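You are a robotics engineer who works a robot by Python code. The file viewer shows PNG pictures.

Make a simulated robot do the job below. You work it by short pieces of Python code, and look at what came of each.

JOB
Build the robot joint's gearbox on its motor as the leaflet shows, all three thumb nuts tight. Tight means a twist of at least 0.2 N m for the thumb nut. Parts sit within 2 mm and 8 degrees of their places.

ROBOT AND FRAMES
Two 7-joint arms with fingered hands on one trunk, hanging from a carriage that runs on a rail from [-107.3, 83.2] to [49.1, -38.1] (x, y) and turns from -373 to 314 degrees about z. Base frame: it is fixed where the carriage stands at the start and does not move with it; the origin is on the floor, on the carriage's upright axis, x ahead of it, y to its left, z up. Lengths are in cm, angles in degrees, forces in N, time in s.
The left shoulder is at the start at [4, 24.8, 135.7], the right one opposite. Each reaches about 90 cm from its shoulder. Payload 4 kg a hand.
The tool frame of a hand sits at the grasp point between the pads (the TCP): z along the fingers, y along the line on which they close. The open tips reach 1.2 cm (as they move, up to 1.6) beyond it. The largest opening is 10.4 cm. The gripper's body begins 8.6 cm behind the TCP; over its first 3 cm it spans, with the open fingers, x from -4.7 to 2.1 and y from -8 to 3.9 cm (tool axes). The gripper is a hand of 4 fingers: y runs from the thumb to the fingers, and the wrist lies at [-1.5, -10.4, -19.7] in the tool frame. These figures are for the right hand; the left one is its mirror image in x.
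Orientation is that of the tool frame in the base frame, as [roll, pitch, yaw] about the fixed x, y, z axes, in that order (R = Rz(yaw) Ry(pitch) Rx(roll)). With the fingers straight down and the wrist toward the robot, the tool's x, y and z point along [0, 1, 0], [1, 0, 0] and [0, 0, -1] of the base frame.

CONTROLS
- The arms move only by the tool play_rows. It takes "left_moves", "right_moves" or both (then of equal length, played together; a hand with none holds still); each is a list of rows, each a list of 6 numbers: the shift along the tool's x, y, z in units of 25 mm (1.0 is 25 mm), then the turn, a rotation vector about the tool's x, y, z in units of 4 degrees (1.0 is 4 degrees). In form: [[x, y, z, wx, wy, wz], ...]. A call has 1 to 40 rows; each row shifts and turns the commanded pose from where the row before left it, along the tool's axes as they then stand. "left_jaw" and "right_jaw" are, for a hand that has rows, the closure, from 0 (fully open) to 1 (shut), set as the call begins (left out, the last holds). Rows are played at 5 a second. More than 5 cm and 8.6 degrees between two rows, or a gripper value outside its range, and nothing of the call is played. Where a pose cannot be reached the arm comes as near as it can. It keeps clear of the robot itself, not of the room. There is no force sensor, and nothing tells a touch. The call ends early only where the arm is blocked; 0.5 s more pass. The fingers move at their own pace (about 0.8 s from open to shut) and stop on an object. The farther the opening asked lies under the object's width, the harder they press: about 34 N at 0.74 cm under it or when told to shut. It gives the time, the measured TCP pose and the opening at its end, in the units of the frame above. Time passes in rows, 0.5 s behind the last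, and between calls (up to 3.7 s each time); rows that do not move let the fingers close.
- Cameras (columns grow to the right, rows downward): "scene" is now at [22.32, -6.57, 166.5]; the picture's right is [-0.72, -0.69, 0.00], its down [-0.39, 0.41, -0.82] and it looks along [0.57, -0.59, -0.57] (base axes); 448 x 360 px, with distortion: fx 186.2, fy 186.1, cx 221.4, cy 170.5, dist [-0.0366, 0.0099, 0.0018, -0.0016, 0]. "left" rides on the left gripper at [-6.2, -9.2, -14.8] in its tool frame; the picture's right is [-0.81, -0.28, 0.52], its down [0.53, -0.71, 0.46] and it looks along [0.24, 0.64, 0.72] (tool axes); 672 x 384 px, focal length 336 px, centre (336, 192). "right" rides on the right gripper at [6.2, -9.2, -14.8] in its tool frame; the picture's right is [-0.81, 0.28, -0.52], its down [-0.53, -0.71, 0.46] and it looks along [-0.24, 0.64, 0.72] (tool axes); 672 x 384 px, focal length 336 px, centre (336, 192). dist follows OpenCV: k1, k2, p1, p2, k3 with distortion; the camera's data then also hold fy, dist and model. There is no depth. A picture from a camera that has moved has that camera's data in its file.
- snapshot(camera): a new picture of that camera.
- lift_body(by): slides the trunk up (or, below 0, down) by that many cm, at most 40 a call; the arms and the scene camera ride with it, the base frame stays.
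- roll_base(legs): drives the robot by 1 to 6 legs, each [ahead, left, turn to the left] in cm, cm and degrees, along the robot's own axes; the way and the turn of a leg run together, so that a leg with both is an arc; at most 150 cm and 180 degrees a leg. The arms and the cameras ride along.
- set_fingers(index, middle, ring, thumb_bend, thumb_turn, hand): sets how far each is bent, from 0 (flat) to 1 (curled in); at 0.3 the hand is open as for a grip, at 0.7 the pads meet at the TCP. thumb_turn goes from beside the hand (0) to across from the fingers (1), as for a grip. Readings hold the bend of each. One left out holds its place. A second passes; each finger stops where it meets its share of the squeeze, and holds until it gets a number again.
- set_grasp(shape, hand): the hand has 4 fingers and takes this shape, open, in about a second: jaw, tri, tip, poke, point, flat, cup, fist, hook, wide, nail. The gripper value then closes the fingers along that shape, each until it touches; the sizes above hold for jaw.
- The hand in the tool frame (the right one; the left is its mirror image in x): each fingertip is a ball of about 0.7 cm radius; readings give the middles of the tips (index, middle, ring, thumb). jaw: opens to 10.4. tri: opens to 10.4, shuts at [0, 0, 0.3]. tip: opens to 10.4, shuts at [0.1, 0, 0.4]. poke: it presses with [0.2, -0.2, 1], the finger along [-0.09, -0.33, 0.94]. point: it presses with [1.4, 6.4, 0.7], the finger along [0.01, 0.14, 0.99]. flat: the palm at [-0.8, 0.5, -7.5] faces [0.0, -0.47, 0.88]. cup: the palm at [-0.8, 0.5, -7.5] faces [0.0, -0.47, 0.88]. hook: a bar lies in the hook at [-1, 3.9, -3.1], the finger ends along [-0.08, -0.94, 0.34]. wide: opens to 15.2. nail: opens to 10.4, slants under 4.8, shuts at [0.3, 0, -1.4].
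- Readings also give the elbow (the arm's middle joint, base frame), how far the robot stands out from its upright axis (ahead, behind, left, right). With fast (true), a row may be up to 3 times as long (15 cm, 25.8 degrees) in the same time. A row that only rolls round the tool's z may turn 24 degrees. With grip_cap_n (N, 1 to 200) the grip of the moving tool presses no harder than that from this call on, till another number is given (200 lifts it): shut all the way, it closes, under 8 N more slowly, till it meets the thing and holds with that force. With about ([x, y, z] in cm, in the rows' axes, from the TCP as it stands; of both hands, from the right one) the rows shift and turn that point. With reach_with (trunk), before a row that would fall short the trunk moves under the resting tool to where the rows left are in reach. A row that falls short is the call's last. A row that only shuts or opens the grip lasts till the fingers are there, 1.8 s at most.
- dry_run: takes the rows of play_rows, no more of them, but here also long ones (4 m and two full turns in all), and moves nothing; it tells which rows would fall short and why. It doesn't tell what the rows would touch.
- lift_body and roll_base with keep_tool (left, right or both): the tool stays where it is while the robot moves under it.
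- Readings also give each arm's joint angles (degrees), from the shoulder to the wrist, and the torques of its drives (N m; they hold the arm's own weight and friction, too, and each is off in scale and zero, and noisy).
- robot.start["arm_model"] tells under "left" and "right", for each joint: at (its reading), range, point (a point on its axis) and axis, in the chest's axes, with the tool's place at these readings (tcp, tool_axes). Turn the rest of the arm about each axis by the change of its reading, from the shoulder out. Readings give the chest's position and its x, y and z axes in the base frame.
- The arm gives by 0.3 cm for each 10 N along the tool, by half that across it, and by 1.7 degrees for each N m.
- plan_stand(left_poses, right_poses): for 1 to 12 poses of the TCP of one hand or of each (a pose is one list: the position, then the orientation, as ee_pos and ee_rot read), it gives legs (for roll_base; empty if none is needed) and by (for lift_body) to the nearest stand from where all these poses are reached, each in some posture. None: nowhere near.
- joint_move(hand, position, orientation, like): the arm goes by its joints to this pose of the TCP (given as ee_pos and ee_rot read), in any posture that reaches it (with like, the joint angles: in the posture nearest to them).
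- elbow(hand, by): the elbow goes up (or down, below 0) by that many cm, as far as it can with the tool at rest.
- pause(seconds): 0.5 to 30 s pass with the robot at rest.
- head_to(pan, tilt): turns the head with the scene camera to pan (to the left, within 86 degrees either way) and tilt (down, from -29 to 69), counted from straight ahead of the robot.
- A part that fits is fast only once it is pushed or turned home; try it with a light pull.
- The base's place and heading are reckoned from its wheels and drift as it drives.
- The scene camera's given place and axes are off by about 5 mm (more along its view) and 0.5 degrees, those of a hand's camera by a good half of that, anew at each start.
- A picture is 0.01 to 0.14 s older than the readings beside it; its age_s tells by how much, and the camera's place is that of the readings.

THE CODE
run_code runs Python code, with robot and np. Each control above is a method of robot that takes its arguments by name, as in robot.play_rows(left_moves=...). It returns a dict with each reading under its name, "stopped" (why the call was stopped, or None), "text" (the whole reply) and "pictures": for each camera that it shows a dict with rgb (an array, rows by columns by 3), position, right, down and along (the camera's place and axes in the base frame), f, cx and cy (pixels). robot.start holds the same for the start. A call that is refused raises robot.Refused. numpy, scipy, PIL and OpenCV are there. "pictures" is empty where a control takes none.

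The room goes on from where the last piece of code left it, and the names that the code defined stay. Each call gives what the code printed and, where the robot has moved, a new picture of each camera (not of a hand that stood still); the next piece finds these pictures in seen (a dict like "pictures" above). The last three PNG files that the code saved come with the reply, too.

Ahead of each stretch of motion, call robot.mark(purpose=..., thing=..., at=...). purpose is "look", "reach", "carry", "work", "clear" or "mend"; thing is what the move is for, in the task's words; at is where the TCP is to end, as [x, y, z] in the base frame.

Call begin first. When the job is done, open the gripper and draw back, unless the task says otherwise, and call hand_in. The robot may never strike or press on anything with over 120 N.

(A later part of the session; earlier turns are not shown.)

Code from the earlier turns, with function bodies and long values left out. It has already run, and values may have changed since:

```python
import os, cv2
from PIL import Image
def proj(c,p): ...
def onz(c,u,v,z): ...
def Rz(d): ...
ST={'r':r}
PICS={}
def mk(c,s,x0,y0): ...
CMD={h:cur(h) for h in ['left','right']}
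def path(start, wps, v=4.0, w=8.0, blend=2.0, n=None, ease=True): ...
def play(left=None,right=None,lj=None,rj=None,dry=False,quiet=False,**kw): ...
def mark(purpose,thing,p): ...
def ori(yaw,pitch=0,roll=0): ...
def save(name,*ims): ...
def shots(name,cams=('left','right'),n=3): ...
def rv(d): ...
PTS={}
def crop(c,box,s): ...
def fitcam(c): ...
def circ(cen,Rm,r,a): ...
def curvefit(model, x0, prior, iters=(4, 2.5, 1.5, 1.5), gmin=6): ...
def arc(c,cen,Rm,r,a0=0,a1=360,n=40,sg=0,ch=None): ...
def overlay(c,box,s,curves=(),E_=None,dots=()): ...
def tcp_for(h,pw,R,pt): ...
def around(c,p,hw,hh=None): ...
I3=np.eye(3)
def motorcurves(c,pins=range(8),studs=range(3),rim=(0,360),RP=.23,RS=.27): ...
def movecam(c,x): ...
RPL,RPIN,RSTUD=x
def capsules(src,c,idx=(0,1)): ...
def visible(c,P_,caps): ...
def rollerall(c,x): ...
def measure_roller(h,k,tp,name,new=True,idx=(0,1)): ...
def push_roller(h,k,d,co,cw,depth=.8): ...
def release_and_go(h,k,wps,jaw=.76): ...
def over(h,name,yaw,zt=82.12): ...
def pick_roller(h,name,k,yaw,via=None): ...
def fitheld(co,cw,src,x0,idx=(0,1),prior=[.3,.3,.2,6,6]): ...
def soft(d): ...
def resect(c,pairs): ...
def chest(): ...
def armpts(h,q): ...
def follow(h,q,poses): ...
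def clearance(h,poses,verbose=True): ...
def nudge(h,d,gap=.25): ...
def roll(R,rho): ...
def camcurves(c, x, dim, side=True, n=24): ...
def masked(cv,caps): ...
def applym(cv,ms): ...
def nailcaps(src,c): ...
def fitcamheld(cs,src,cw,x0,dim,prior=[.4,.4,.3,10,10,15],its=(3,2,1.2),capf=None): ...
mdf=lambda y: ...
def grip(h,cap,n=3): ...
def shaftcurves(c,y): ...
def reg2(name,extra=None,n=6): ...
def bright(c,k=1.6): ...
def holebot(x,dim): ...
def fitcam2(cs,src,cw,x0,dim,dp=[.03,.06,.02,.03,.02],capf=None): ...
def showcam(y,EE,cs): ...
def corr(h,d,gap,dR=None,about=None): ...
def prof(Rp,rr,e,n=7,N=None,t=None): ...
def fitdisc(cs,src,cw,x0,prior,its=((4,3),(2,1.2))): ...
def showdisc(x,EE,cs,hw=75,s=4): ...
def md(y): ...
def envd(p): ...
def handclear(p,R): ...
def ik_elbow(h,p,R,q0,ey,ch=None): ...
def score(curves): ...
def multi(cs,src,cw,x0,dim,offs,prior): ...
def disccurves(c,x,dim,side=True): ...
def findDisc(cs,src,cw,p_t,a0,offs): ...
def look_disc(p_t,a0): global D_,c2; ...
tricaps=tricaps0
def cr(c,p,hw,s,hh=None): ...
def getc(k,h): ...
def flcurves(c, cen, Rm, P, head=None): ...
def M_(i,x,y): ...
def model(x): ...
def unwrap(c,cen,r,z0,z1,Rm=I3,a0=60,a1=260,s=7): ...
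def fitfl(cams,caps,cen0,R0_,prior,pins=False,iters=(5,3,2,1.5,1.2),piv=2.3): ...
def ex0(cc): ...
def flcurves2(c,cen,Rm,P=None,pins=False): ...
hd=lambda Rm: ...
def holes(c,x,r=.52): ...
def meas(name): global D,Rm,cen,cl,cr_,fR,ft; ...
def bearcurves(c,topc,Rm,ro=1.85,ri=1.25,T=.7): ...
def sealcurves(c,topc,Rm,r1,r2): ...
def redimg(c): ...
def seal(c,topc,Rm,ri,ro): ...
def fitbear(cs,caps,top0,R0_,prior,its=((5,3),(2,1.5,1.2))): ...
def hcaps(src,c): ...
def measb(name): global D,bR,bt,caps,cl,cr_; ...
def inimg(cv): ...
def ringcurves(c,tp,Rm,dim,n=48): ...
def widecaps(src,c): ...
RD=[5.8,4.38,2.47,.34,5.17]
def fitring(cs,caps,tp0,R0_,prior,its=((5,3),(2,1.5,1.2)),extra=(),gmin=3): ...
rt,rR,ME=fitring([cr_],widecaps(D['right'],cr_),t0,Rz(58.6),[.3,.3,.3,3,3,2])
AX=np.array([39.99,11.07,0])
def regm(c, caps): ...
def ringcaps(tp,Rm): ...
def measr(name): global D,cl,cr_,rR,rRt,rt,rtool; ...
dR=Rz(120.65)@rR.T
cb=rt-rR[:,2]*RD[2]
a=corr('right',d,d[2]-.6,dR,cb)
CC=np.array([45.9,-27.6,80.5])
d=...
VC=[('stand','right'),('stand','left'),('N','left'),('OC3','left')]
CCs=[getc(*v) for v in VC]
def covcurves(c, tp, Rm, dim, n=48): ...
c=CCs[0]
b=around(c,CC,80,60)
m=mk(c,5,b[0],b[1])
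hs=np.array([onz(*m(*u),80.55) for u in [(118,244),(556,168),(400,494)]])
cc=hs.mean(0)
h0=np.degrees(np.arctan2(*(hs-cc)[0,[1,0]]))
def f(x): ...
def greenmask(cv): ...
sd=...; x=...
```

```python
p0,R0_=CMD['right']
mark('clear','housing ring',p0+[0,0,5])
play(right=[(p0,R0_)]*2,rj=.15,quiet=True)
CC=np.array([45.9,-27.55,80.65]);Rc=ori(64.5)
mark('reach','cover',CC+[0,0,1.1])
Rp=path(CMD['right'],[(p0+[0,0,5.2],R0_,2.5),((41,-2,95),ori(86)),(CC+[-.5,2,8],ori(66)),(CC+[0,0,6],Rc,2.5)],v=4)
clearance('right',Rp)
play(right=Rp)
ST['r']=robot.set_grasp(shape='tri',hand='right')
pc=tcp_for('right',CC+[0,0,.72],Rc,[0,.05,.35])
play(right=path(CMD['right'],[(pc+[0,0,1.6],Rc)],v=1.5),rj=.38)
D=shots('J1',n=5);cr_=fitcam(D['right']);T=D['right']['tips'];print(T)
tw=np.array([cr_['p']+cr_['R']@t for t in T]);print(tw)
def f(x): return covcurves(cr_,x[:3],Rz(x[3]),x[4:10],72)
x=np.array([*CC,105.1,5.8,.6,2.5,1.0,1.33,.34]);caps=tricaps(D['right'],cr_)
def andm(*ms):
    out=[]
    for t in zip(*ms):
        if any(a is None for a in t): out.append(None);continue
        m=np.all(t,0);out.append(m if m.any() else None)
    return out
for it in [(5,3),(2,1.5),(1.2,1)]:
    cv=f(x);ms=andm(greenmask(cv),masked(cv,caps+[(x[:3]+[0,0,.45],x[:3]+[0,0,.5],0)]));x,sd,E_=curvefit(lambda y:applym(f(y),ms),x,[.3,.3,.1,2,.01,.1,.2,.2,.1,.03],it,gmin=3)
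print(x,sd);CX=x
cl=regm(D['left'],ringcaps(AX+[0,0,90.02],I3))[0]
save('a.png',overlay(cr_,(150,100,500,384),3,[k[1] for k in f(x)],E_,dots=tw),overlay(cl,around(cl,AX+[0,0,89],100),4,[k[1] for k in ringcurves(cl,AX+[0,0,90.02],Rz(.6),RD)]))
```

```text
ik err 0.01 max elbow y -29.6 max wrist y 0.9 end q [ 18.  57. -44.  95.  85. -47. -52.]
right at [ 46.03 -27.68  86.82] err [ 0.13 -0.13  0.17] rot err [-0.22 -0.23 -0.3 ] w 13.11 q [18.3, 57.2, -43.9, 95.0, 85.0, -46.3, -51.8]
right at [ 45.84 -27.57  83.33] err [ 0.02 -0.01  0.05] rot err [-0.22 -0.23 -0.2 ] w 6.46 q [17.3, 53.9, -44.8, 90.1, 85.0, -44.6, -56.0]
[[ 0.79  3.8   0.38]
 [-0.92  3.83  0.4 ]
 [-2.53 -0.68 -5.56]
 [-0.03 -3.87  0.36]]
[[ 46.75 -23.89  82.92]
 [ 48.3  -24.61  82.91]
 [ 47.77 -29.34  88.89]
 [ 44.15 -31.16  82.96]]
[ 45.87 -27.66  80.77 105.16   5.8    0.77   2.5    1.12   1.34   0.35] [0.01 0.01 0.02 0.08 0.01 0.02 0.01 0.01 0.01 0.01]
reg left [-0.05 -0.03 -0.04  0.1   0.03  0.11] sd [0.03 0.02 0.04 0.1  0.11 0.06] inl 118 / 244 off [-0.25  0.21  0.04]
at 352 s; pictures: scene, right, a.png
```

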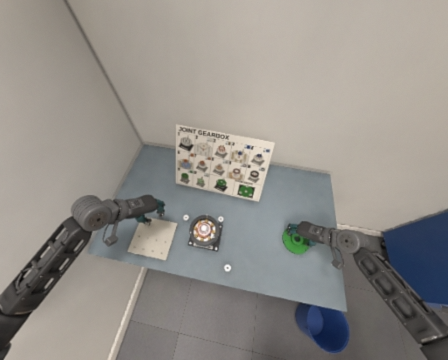

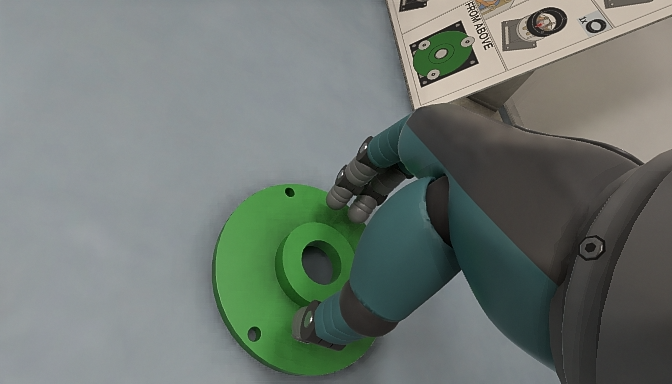

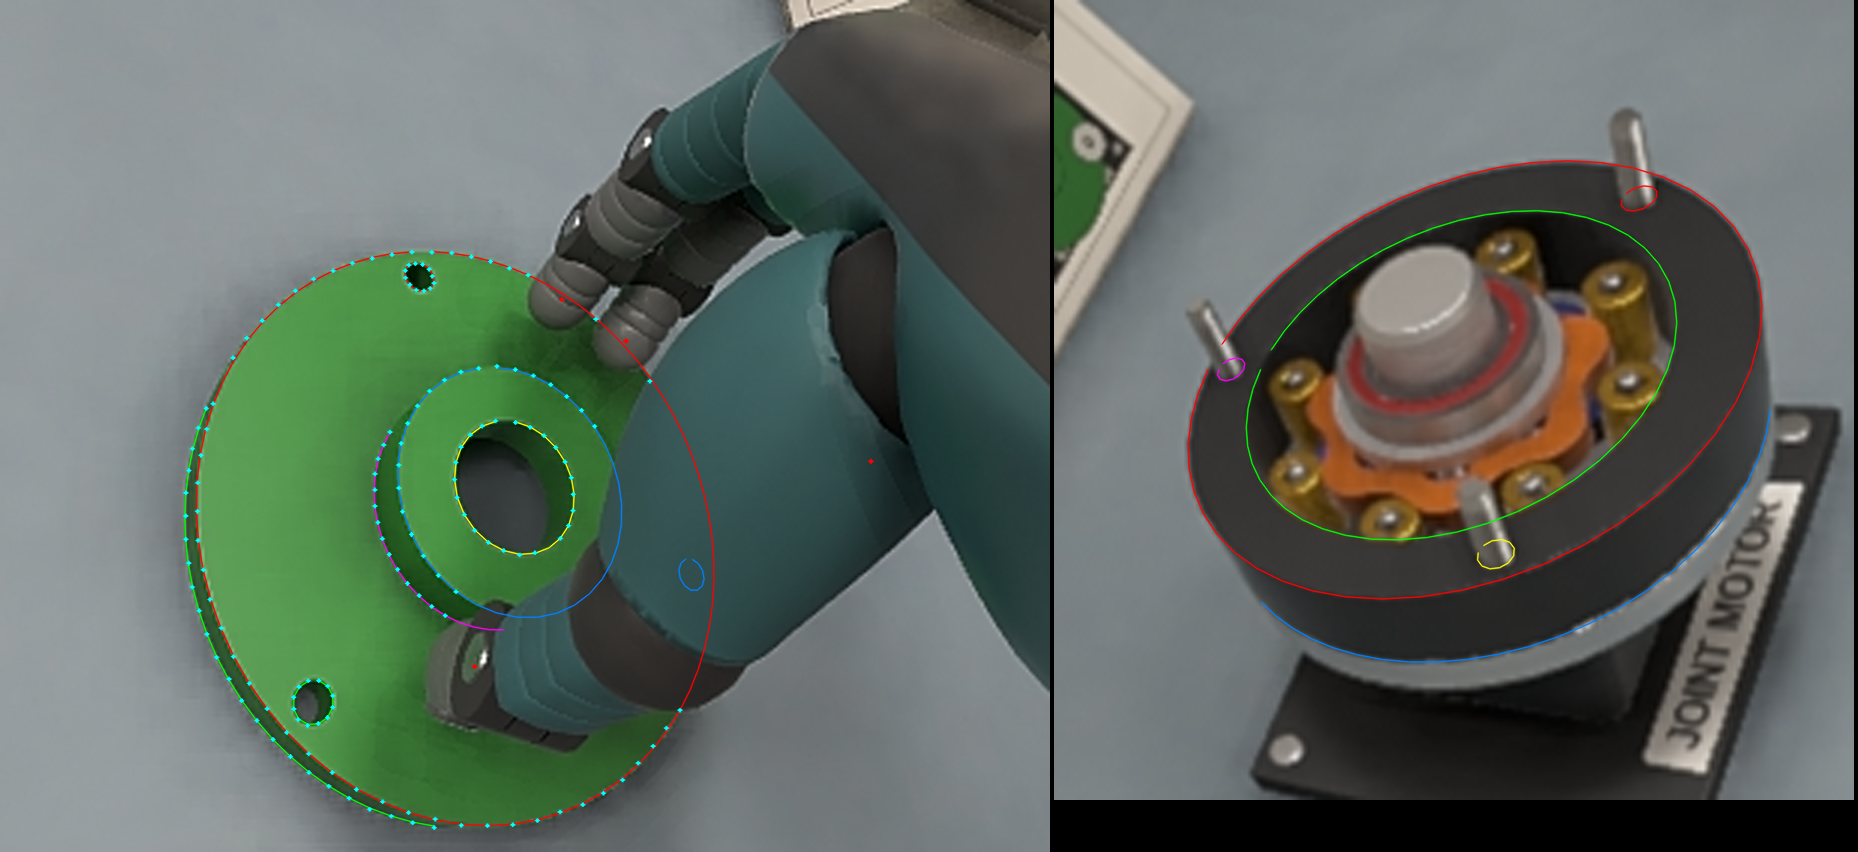

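```python
CD=list(CX[4:10]);CD[1]=.73
ct=CX[:3].copy()
d=cr_['p']+cr_['R']@[-.05,-.1,.38]-(ct+[0,0,.70]);print(d)
tgt=CMD['right'][0]-soft(d)
play(right=path(CMD['right'],[(tgt,Rc)],v=.6))
grip('right',11,3)
mark('carry','cover',[40,11,91.9])
play(right=path(CMD['right'],[(tgt+[0,0,2.4],Rc)],v=.9))
def fitcov(cs,caps,tp0,R0_,prior,its=((5,3),(2,1.5,1.2)),gmin=3):
    x=np.zeros(6)
    def f(x): return sum([covcurves(c,tp0+x[:3],rv(x[3:])@R0_,CD,72) for c in cs],[])
    for it in its:
        cv=f(x);hub=[(tp0+x[:3]+R0_@Rz(a)@[1.9,0,.6],tp0+x[:3]+R0_@Rz(a+30)@[1.9,0,.6],.55) for a in range(0,360,30)]
        mh=masked(cv,hub)
        for j in range(len(cv)):
            if j%8 in (2,3,4): mh[j]=np.ones(len(cv[j][1]),bool)
        ms=andm(greenmask(cv),masked(cv,caps),mh)
        x,sd,E_=curvefit(lambda y:applym(f(y),ms),x,prior,it,gmin=gmin)
    print('x',x,'sd',sd);return tp0+x[:3],rv(x[3:])@R0_,list(zip(applym(f(x),ms),E_))
D=shots('J2',('right',),n=5);cr_=fitcam(D['right']);print(D['right']['tips'].tolist())
ct,cR,ME=fitcov([cr_],tricaps(D['right'],cr_),cr_['p']+cr_['R']@[-.05,-.15,1.1],Rz(105.2),[.3,.3,.3,4,4,2])
ctool=cr_['R'].T@(ct-cr_['p']);cRt=cr_['R'].T@cR;print(ct,cR[:,2],hd(cR),ctool)
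save('a.png',overlay(cr_,(150,100,500,384),3,[k[1] for k in covcurves(cr_,ct,cR,CD)],[e for m,e in ME]))
```

```text
[-0.06 -0.11  1.46]
right at [ 45.92 -27.53  81.97] err [ 0.08 -0.02  0.15] rot err [-0.13 -0.27 -0.2 ] w 6.65 q [17.3, 52.2, -45.0, 87.4, 85.3, -44.1, -58.0]
w 4.16 [[0.91, 2.65, 0.36], [-0.86, 2.64, 0.4], [-2.49, -0.62, -6.42], [-0.02, -3.13, 0.29]]
right at [ 45.92 -27.49  84.38] err [0.07 0.01 0.16] rot err [-0.18 -0.14 -0.1 ] w 4.14 q [17.4, 54.7, -44.3, 91.6, 84.7, -45.2, -54.7]
[[0.91, 2.65, 0.36], [-0.86, 2.64, 0.4], [-2.52, -0.4, -6.42], [-0.02, -3.13, 0.29]]
x [-0.09  0.04 -0.08 -0.9  -0.3   0.07] sd [0.01 0.   0.01 0.13 0.21 0.09]
[ 45.72 -27.67  83.22] [-0.01  0.02  1.  ] 105.27280571031288 [ 0.05 -0.15  1.18]
at 357 s; pictures: scene, right, a.png
```

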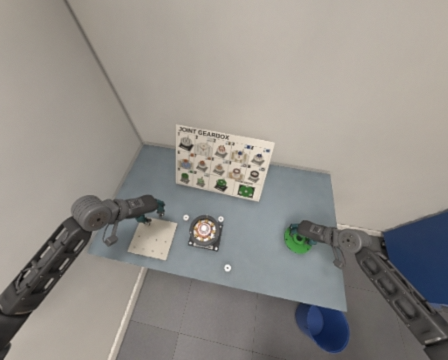

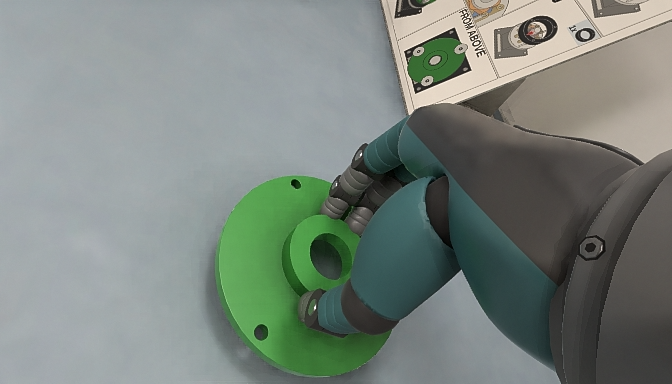

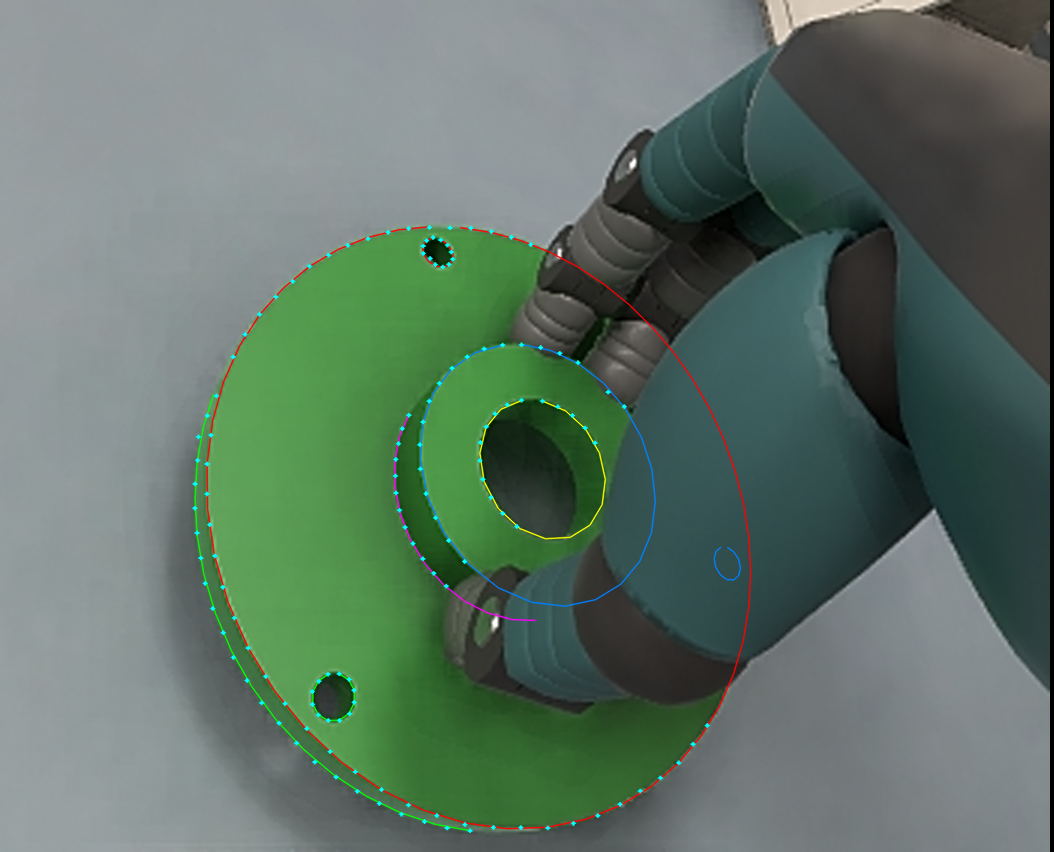

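```python
Rt=Rz(120.6)@cRt.T
pt=AX+[0,0,93.3]-Rt@ctool-[.05,-.03,.08]
p0=CMD['right'][0]
Rp=path(CMD['right'],[((43.5,-15,88),ori(70)),((41,-4,95.6),ori(76)),(pt+[0,-1.5,.9],Rt),(pt,Rt,1)],v=3.0,w=7)
clearance('right',Rp);print(len(Rp))
play(right=Rp)
def covcaps(tp,Rm): return [(tp+Rm@Rz(a)@[r,0,-.35],tp+Rm@Rz(a+20)@[r,0,-.35],.6) for a in range(0,360,20) for r in (5.3,4.4,3.5,2.6,1.7)]
def regm2(c,caps,extra=None):
    c0=fitcam(c);rcv=ringcurves(c0,AX+[0,0,90.02],Rz(.6),RD,72)
    rc=ringcaps(AX+[0,0,90.02],I3)
    cv=motorcurves(c0,[],range(3),(0,360),RPIN,RSTUD)
    cv=applym(cv,masked(cv,rc))+[rcv[0],rcv[2]]+(extra(c0) if extra else [])
    cv=applym(cv,masked(cv,caps));cv=applym(cv,inimg(cv))
    P_=np.vstack([k[1] for k in cv]);Q_=np.vstack([k[2] for k in cv])
    x,sd,E_=curvefit(lambda x:[(movecam(c0,x),P_,Q_,0,None)],np.zeros(6),[.07]*3+[.15]*3,(3,2,1.2),gmin=5)
    cc=movecam(c0,x);e,n,ok=E_[0];d=((proj(cc,P_)-e)*n).sum(1);E_=[(e,n,ok&(abs(d)<.6))]
    print('reg',c['hand'],x,'sd',sd,'inl',E_[0][2].sum(),'/',len(d),'off',cc['p']-c['cmd'][0]);return cc,E_
CLF=regm(PICS['J1']['left'],ringcaps(AX+[0,0,90.02],I3))[0]
def measc(name):
    global D,cl,cr_,ct,cR,ctool,cRt
    D=shots(name,n=6);c0=fitcam(D['right']);print(D['right']['tips'].tolist())
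    caps=tricaps(D['right'],c0);ct=c0['p']+c0['R']@ctool;cR=c0['R']@cRt
    cl=dict(CLF,rgb=D['left']['rgb']);El=[]
    cr_,Er=regm2(D['right'],caps+covcaps(ct,cR))
    ct,cR,ME=fitcov([cl,cr_],tricaps(D['right'],cr_),cr_['p']+cr_['R']@ctool,cr_['R']@cRt,[.3,.3,.3,3,3,2])
    ctool=cr_['R'].T@(ct-cr_['p']);cRt=cr_['R'].T@cR
    print('top',ct,'axis',cR[:,2],'head',hd(cR),'tool',ctool)
    for k in range(3): print('hole',k,(ct+cR@Rz(120*k-120)@[5.17,0,-CD[1]]-PTS['st%d'%k]).round(2))
    save('a.png',*[overlay(c,around(c,ct-[0,0,2.5],140,130),3.2,[k[1] for k in covcurves(c,ct,cR,CD)],[e for m,e in ME if m[0] is c]+E) for c,E in ((cl,El),(cr_,Er))])
measc('J3')
```

```text
ik err 0.01 max elbow y -30.5 max wrist y 0.5 end q [ 34.  15. -63.  98.  48. -64. -16.]
18
right at [40.05 11.06 94.42] err [ 0.02 -0.17  0.02] rot err [ 0.03  0.06 -0.17] w 4.1 q [34.5, 15.3, -63.3, 98.5, 48.1, -63.9, -15.9]
reg left [-0.05 -0.03 -0.04  0.1   0.03  0.11] sd [0.03 0.02 0.04 0.1  0.11 0.06] inl 118 / 244 off [-0.25  0.21  0.04]
[[0.91, 2.65, 0.36], [-0.86, 2.64, 0.4], [-2.52, -0.4, -6.42], [0.1, -3.1, 0.27]]
reg right [-0.    0.05 -0.    0.11 -0.11  0.03] sd [0.01 0.01 0.05 0.12 0.13 0.13] inl 54 / 58 off [ 0.03 -0.07  0.06]
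x [-0.01  0.03 -0.06  0.24 -0.51 -0.47] sd [0.   0.   0.01 0.07 0.11 0.08]
top [39.97 11.07 93.22] axis [-0.01 -0.01  1.  ] head 119.96781636999162 tool [ 0.06 -0.12  1.24]
hole 0 [-0.02 -0.06  0.45]
hole 1 [0.03 0.03 0.4 ]
hole 2 [-0.07  0.03  0.34]
at 362 s; pictures: scene, right, a.png
```

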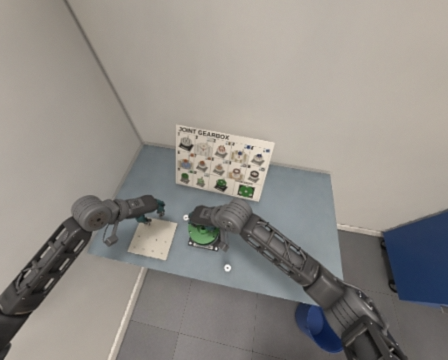

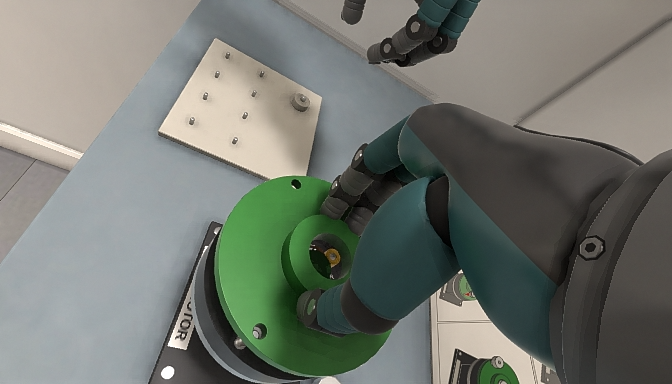

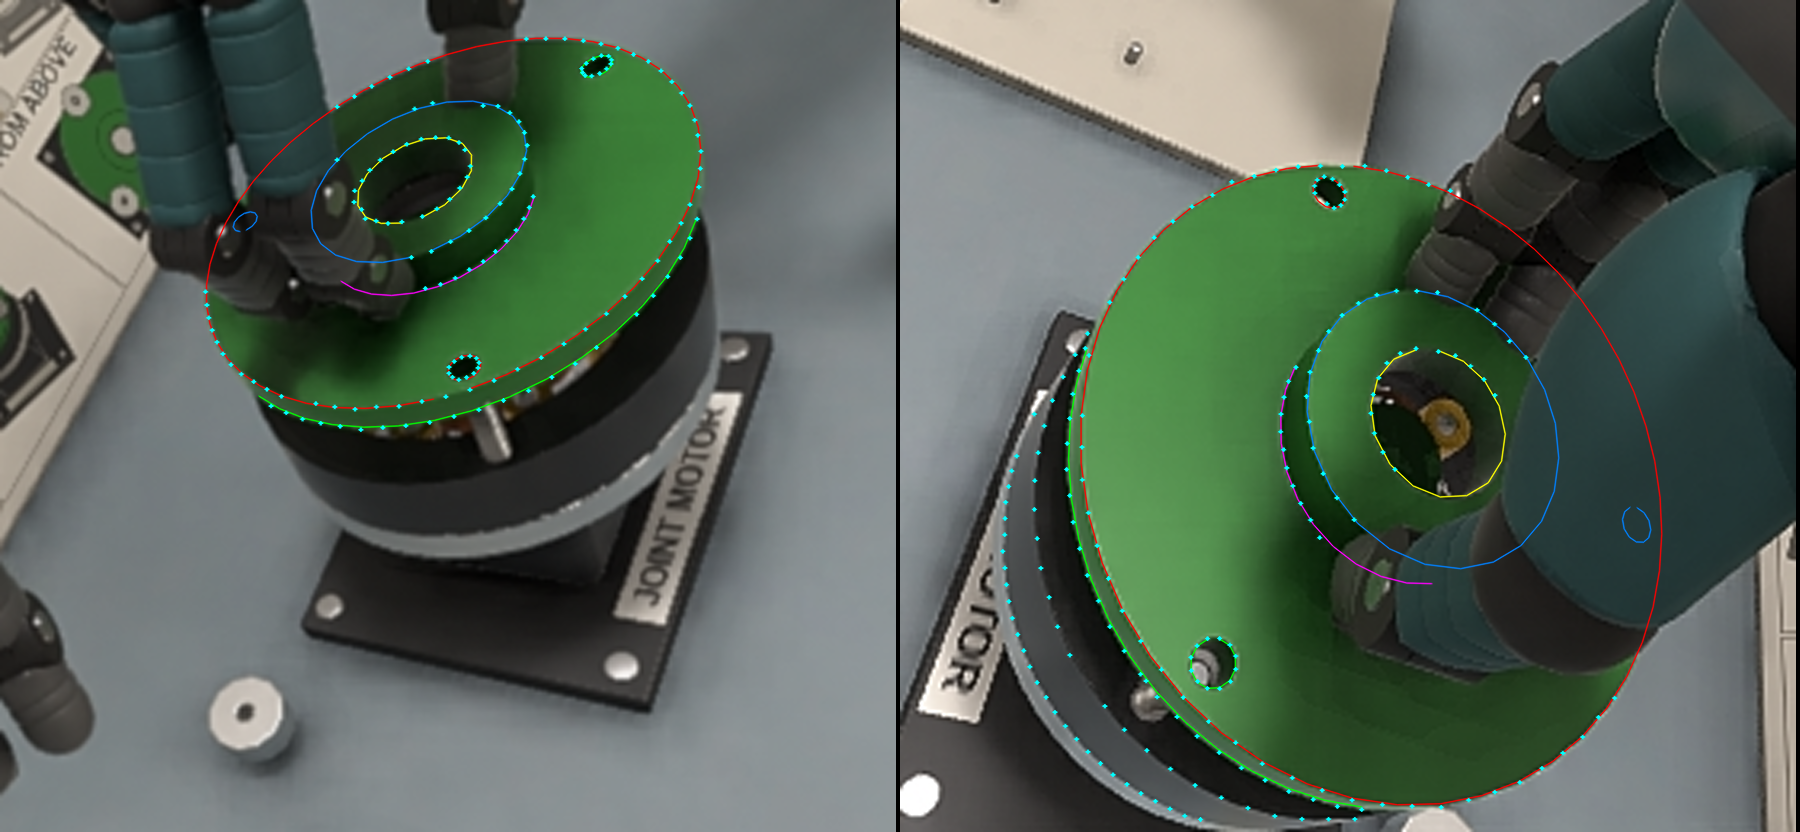

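```python
dR=Rz(120.55)@cR.T;cb=ct-cR[:,2]*CD[1]
d=cb-(AX+[0.01,0,92.09])
a=corr('right',d,.2,dR,cb);b=corr('right',d,-.75,dR,cb)
play(right=path(CMD['right'],[a,b],v=.25,w=.6))
measc('J4')
```

```text
right at [40.   11.15 93.48] err [-0.05 -0.09  0.23] rot err [-0.08 -0.2  -0.25] w 4.1 q [34.4, 14.7, -63.9, 96.6, 48.5, -63.3, -17.1]
[[0.91, 2.65, 0.36], [-0.86, 2.64, 0.4], [-2.52, -0.4, -6.42], [-0.01, -3.17, 0.29]]
reg right [ 0.07  0.06  0.    0.07 -0.1   0.04] sd [0.01 0.01 0.05 0.12 0.13 0.15] inl 51 / 58 off [ 0.02 -0.01  0.16]
x [ 0.03 -0.01 -0.03 -0.1   0.02  0.68] sd [0.   0.   0.01 0.08 0.12 0.08]
top [40.01 11.12 92.14] axis [-0.  0.  1.] head 121.18409535880684 tool [ 0.02 -0.12  1.28]
hole 0 [ 0.02  0.09 -0.67]
hole 1 [-0.03  0.01 -0.7 ]
hole 2 [ 0.06  0.01 -0.67]
at 364 s; pictures: scene, right, a.png
```

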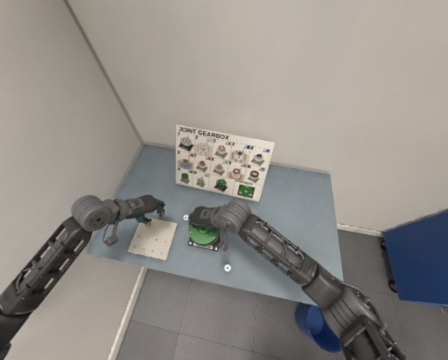

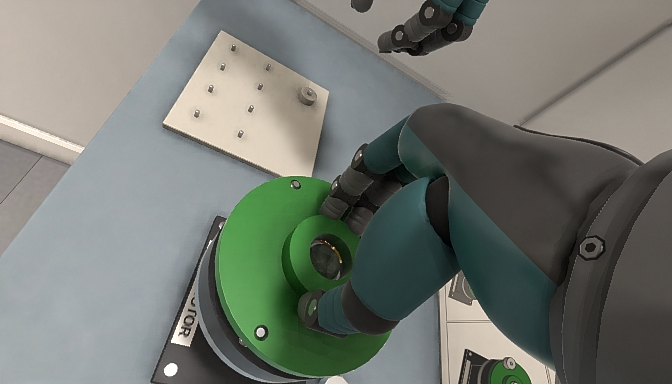

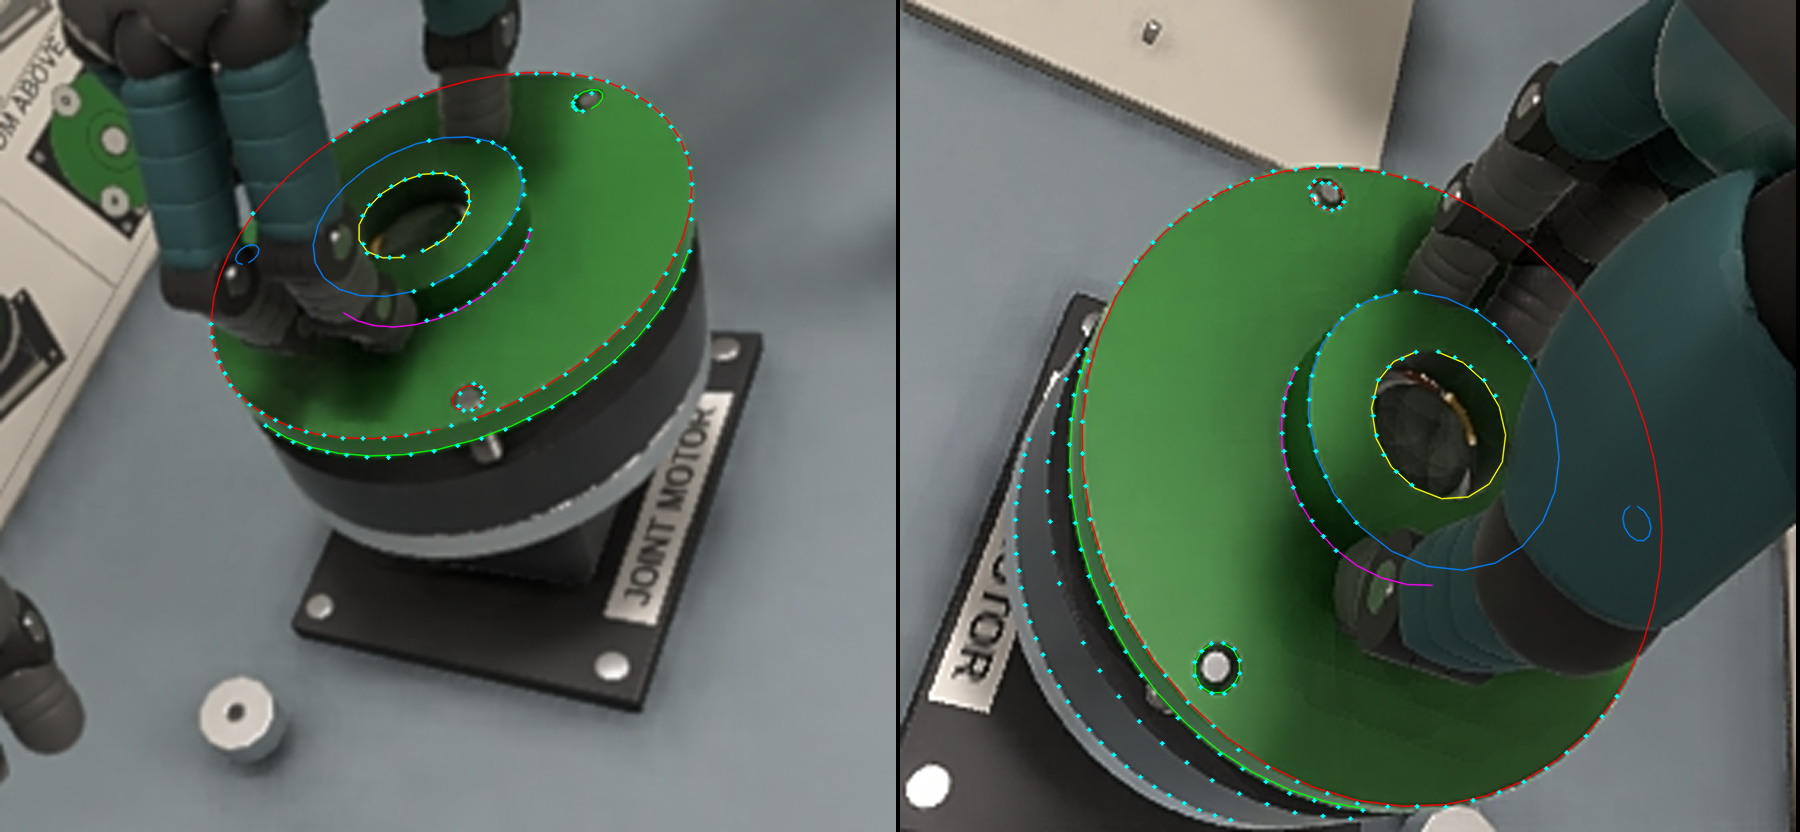

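```python
cb=ct-cR[:,2]*CD[1];d=cb-(AX+[0.01,0,90.02]);print(d)
b=corr('right',d,-.2,Rz(-.3),cb)
play(right=path(CMD['right'],[b],v=.35,w=.6))
measc('J5')
```

```text
[0.01 0.04 1.39]
right at [40.   11.12 91.99] err [-0.05 -0.1   0.33] rot err [ 0.14 -0.14  0.15] w 3.83 q [33.7, 14.6, -64.3, 95.1, 48.3, -61.6, -18.3]
[[0.72, 2.5, 0.47], [-0.9, 2.51, 0.29], [-2.52, -0.4, -6.42], [0.08, -2.81, 0.27]]
reg right [0.1  0.14 0.02 0.05 0.05 0.07] sd [0.01 0.01 0.03 0.11 0.12 0.08] inl 49 / 63 off [0.07 0.03 0.36]
x [-0.04 -0.03  0.07  0.16 -0.12 -0.95] sd [0.   0.   0.01 0.09 0.14 0.1 ]
top [40.01 11.11 90.82] axis [-0.  0.  1.] head 120.32734644064782 tool [ 0.06 -0.16  1.21]
hole 0 [ 0.02  0.01 -1.98]
hole 1 [ 0.04  0.06 -2.01]
hole 2 [-0.    0.05 -2.01]
at 365 s; pictures: scene, right, a.png
```

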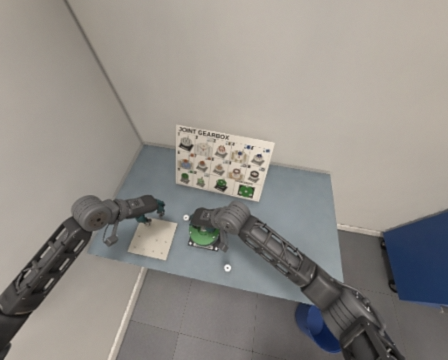

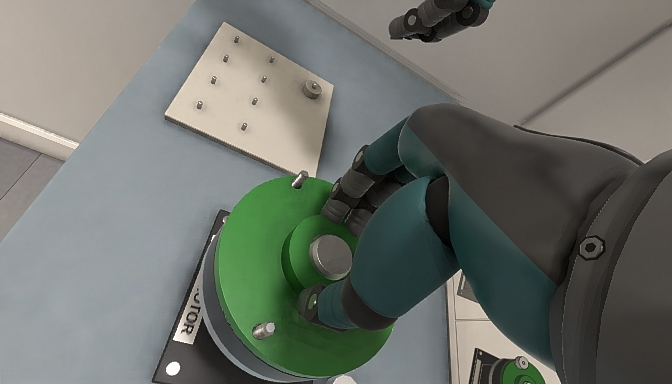

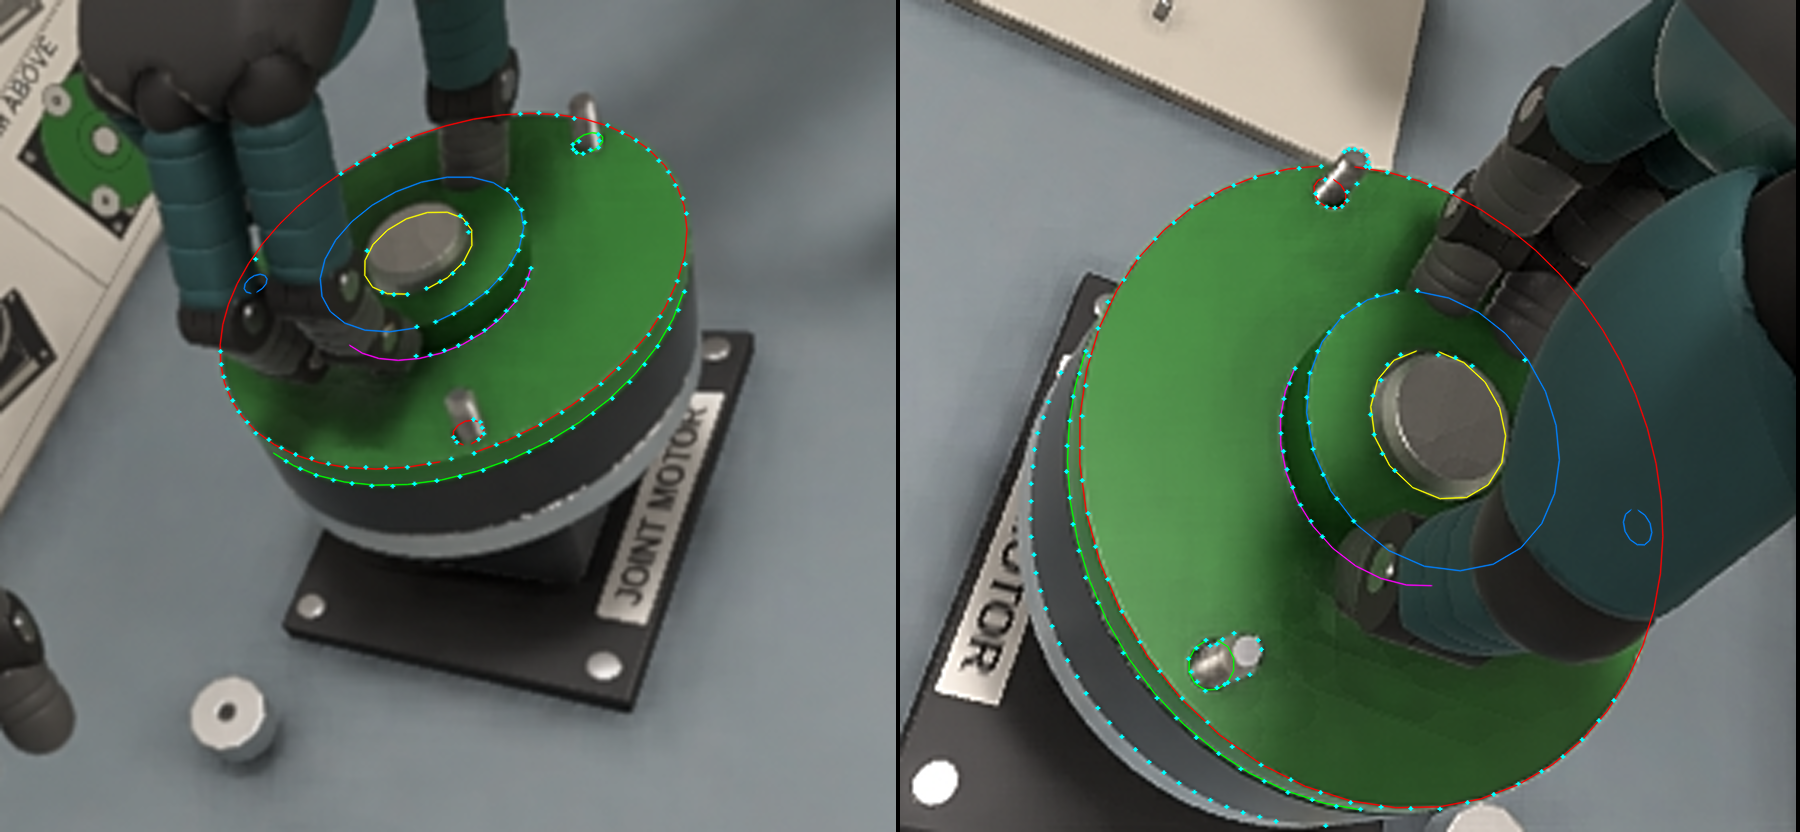

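```python
N0={1:np.array([29.3,-.6,82.1]),2:np.array([45.27,21.46,82.13]),3:np.array([47.83,6.07,82.05])}
VN={1:[('H1','right'),('H2','right'),('F0','left'),('H1','left')],2:[('F1','left'),('J1','left'),('G4','right'),('F3','right')],3:[('G1','right'),('F1','right'),('H2','right'),('F2','right')]}
rows=[]
for n in (1,2,3):
    rows.append(np.hstack([crop(getc(*v),around(getc(*v),N0[n]-[0,0,.7],50),4) for v in VN[n]]))
Image.fromarray(np.vstack(rows)).save('a.png')
save('b.png',crop(PICS['J3']['right'],(425,260,560,384),7),crop(PICS['G4']['right'],(320,40,480,180),6))
```

```text
at 365 s; pictures: a.png, b.png
```

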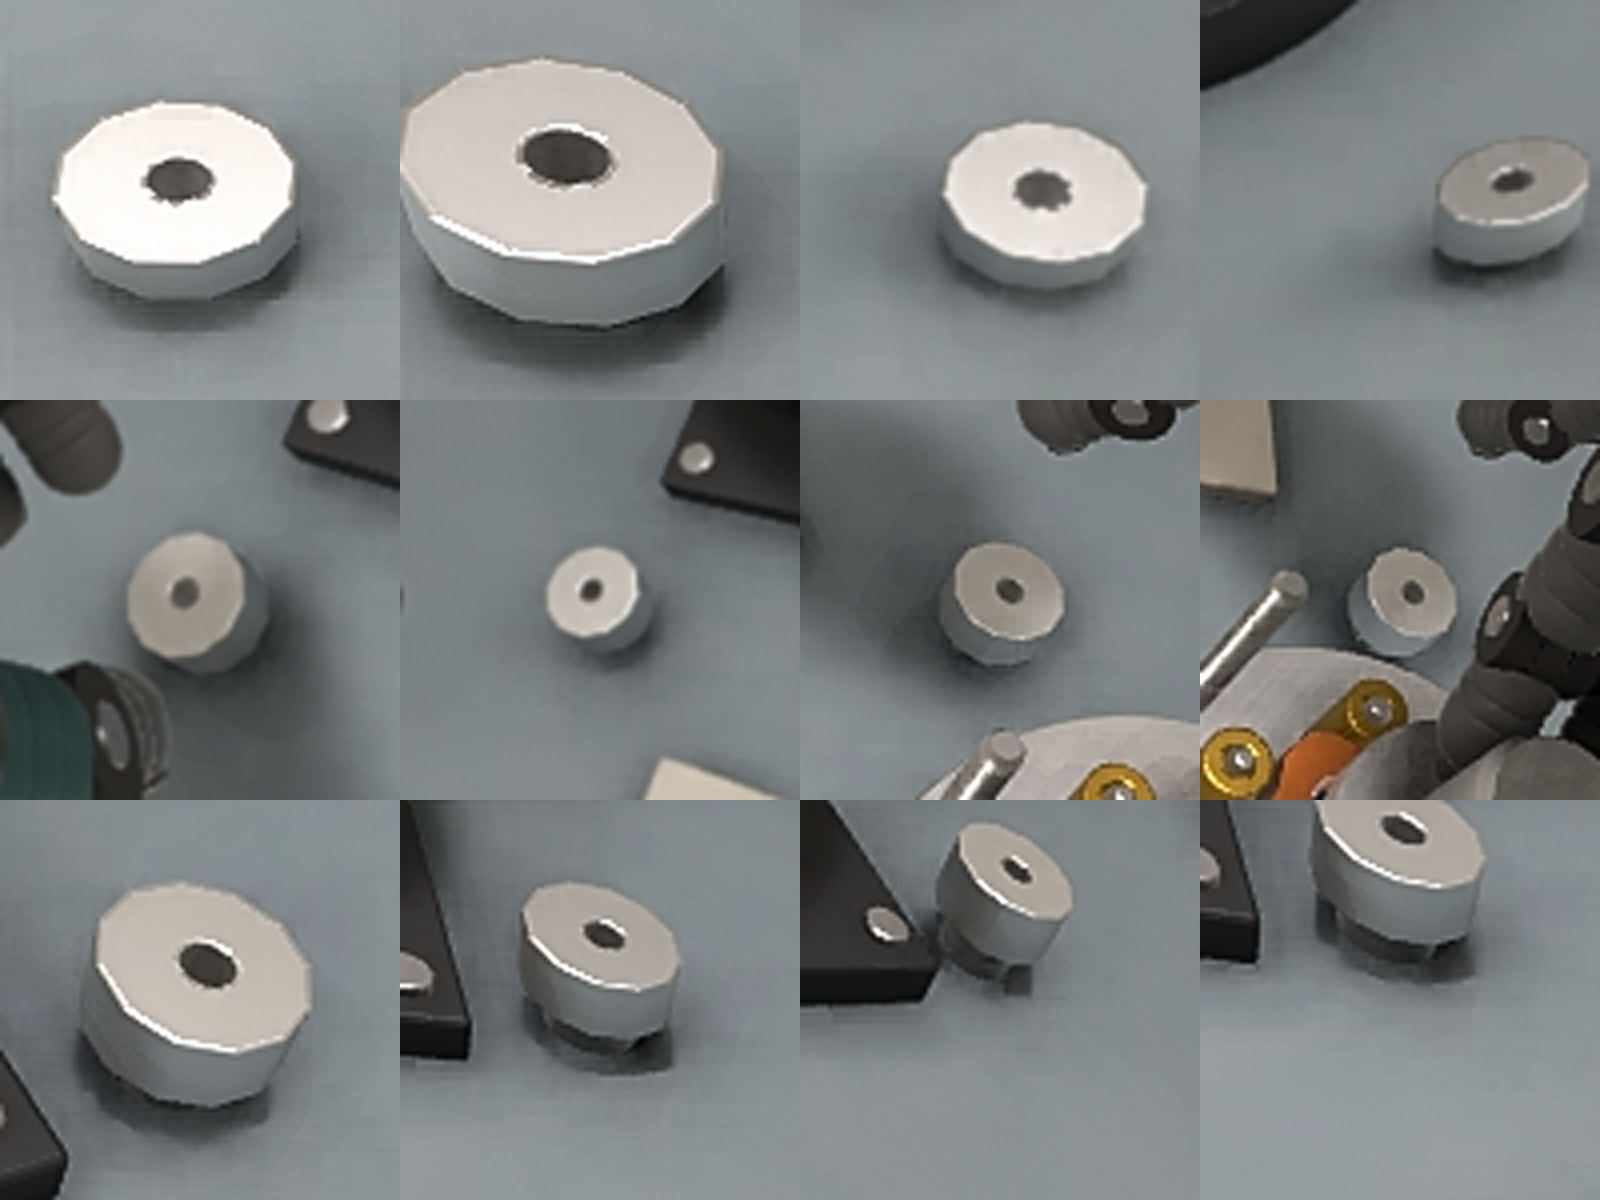

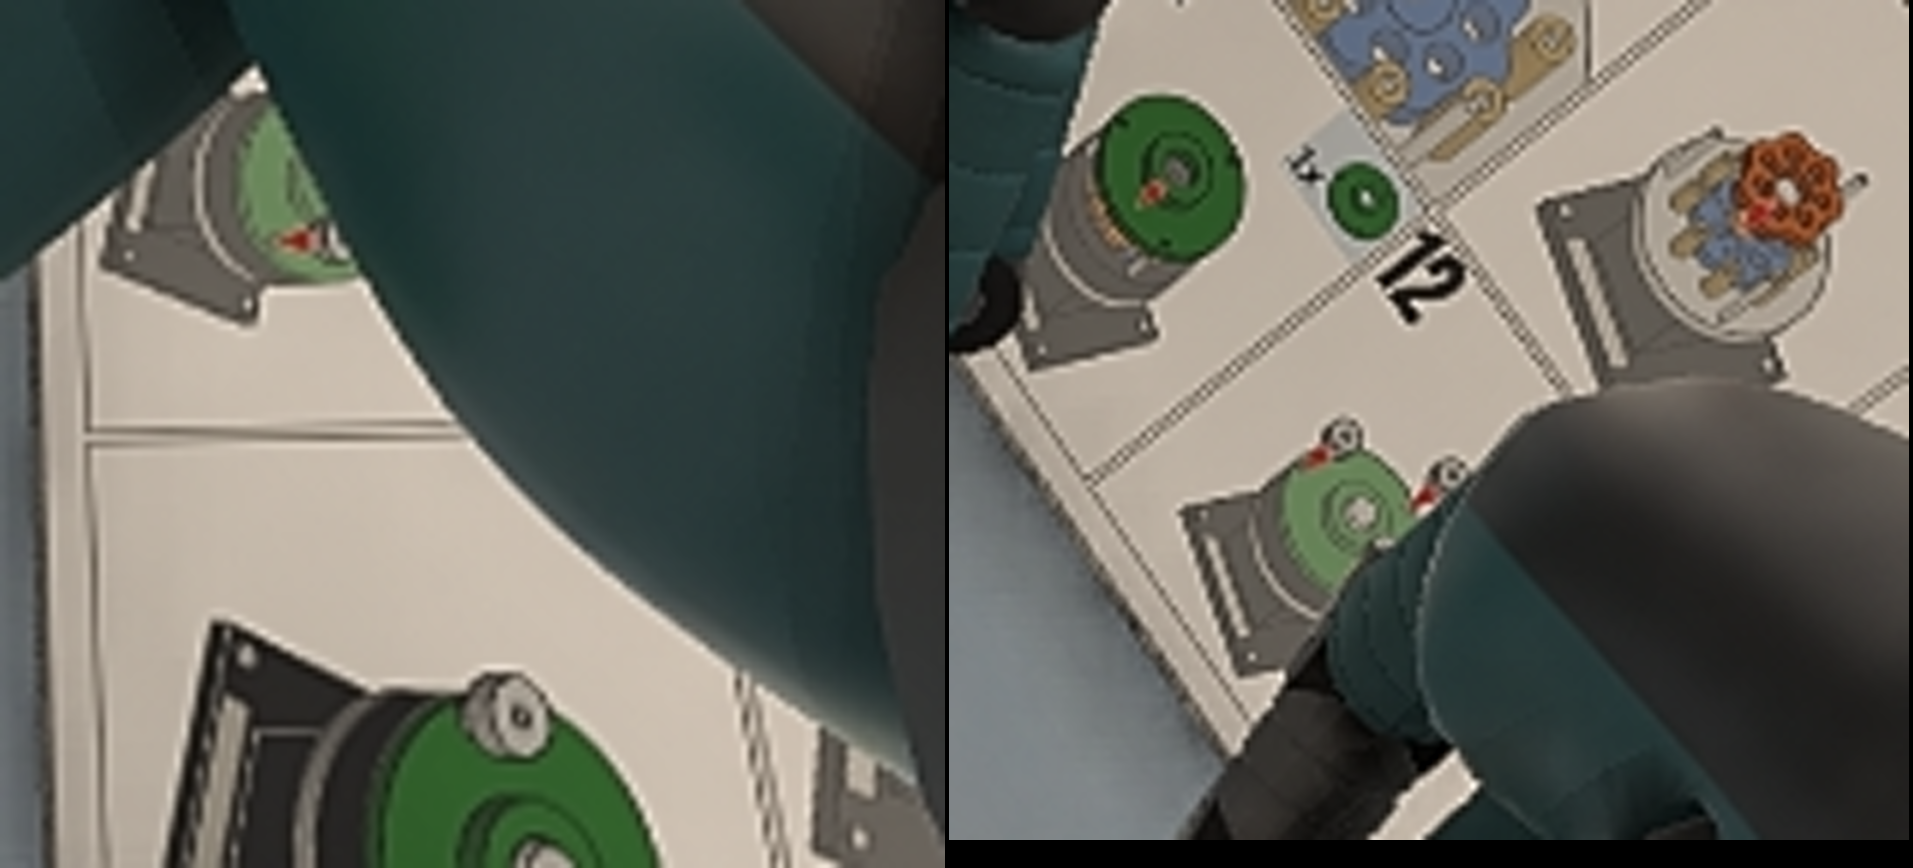

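```python
def poly12(tp,Rm,r,z=0,ks=range(12),ts=(.3,.5,.7)):
    P_=[];Q_=[]
    for k in ks:
        a,b=[np.array([r*np.cos(np.radians(30*j)),r*np.sin(np.radians(30*j)),z]) for j in (k,k+1)]
        for t in ts: P_.append(a+t*(b-a));Q_.append(a+(t+.02)*(b-a))
    return np.array(tp)+np.array(P_)@Rm.T,np.array(tp)+np.array(Q_)@Rm.T
def nutcurves(c,tp,Rm,dim,ksel=None):
    r,H,rh=dim;tp=np.array(tp,float)
    v=Rm.T@(c['position']-tp);a0=np.degrees(np.arctan2(v[1],v[0]))
    k0=int(np.floor(a0/30)) if ksel is None else ksel
    return [(c,*poly12(tp,Rm,r),0,None),(c,*poly12(tp,Rm,r,-H,range(k0-2,k0+3)),0,None),arc(c,tp,Rm,rh,0,330,12)]
NX={}
ims=[]
for n in (1,2,3):
    cs=[getc(*v) for v in VN[n]];best=None
    for h0 in (0,10,20):
        x=np.array([*N0[n],h0,1.28,1.1,.3]+[0]*8)
        for it in [(5,3),(2,1.5),(1.2,1)]:
            ks=[int(np.floor((np.degrees(np.arctan2(*(c['position']-x[:3])[[1,0]]))-x[3])/30)) for c in cs]
            def f(x): return sum([nutcurves(dict(c,cx=c['cx']+x[7+2*j],cy=c['cy']+x[8+2*j]),x[:3],Rz(x[3]),x[4:7],ks[j]) for j,c in enumerate(cs)],[])
            ms=inimg(f(x));x,sd,E_=curvefit(lambda y:applym(f(y),ms),x,[.2,.2,.1,10,.1,.2,.05]+[.7]*8,it,gmin=3)
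        s=score(applym(f(x),ms))
        if best is None or s>best[0]: best=(s,x,f(x))
    print(n,best[0],best[1]);NX[n]=best[1]
    ims.append(np.hstack([overlay(best[2][3*j][0],around(c,N0[n]-[0,0,.7],50),4,[k[1] for k in best[2][3*j:3*j+3]]+[circ([*NX[n][:2],80.05],I3,.8,np.arange(0,361,15))]) for j,c in enumerate(cs)]))
Image.fromarray(np.vstack(ims)).save('a.png')
```

```text
1 3.7562808101942893 [29.1  -0.53 82.1  22.72  1.27  1.23  0.35  0.1   0.45 -0.59 -0.64 -1.18  0.29 -1.09  0.22]
2 3.765118990080603 [45.3  21.42 82.04 12.72  1.31  1.18  0.31 -0.87  0.49 -0.8  -0.15 -0.5  -0.1  -0.5   0.48]
3 3.8386758941773156 [47.77  6.13 82.06 14.81  1.31  1.19  0.33 -0.05  0.54  0.12 -0.25  0.32 -0.87  0.17  0.35]
at 365 s; pictures: a.png
```

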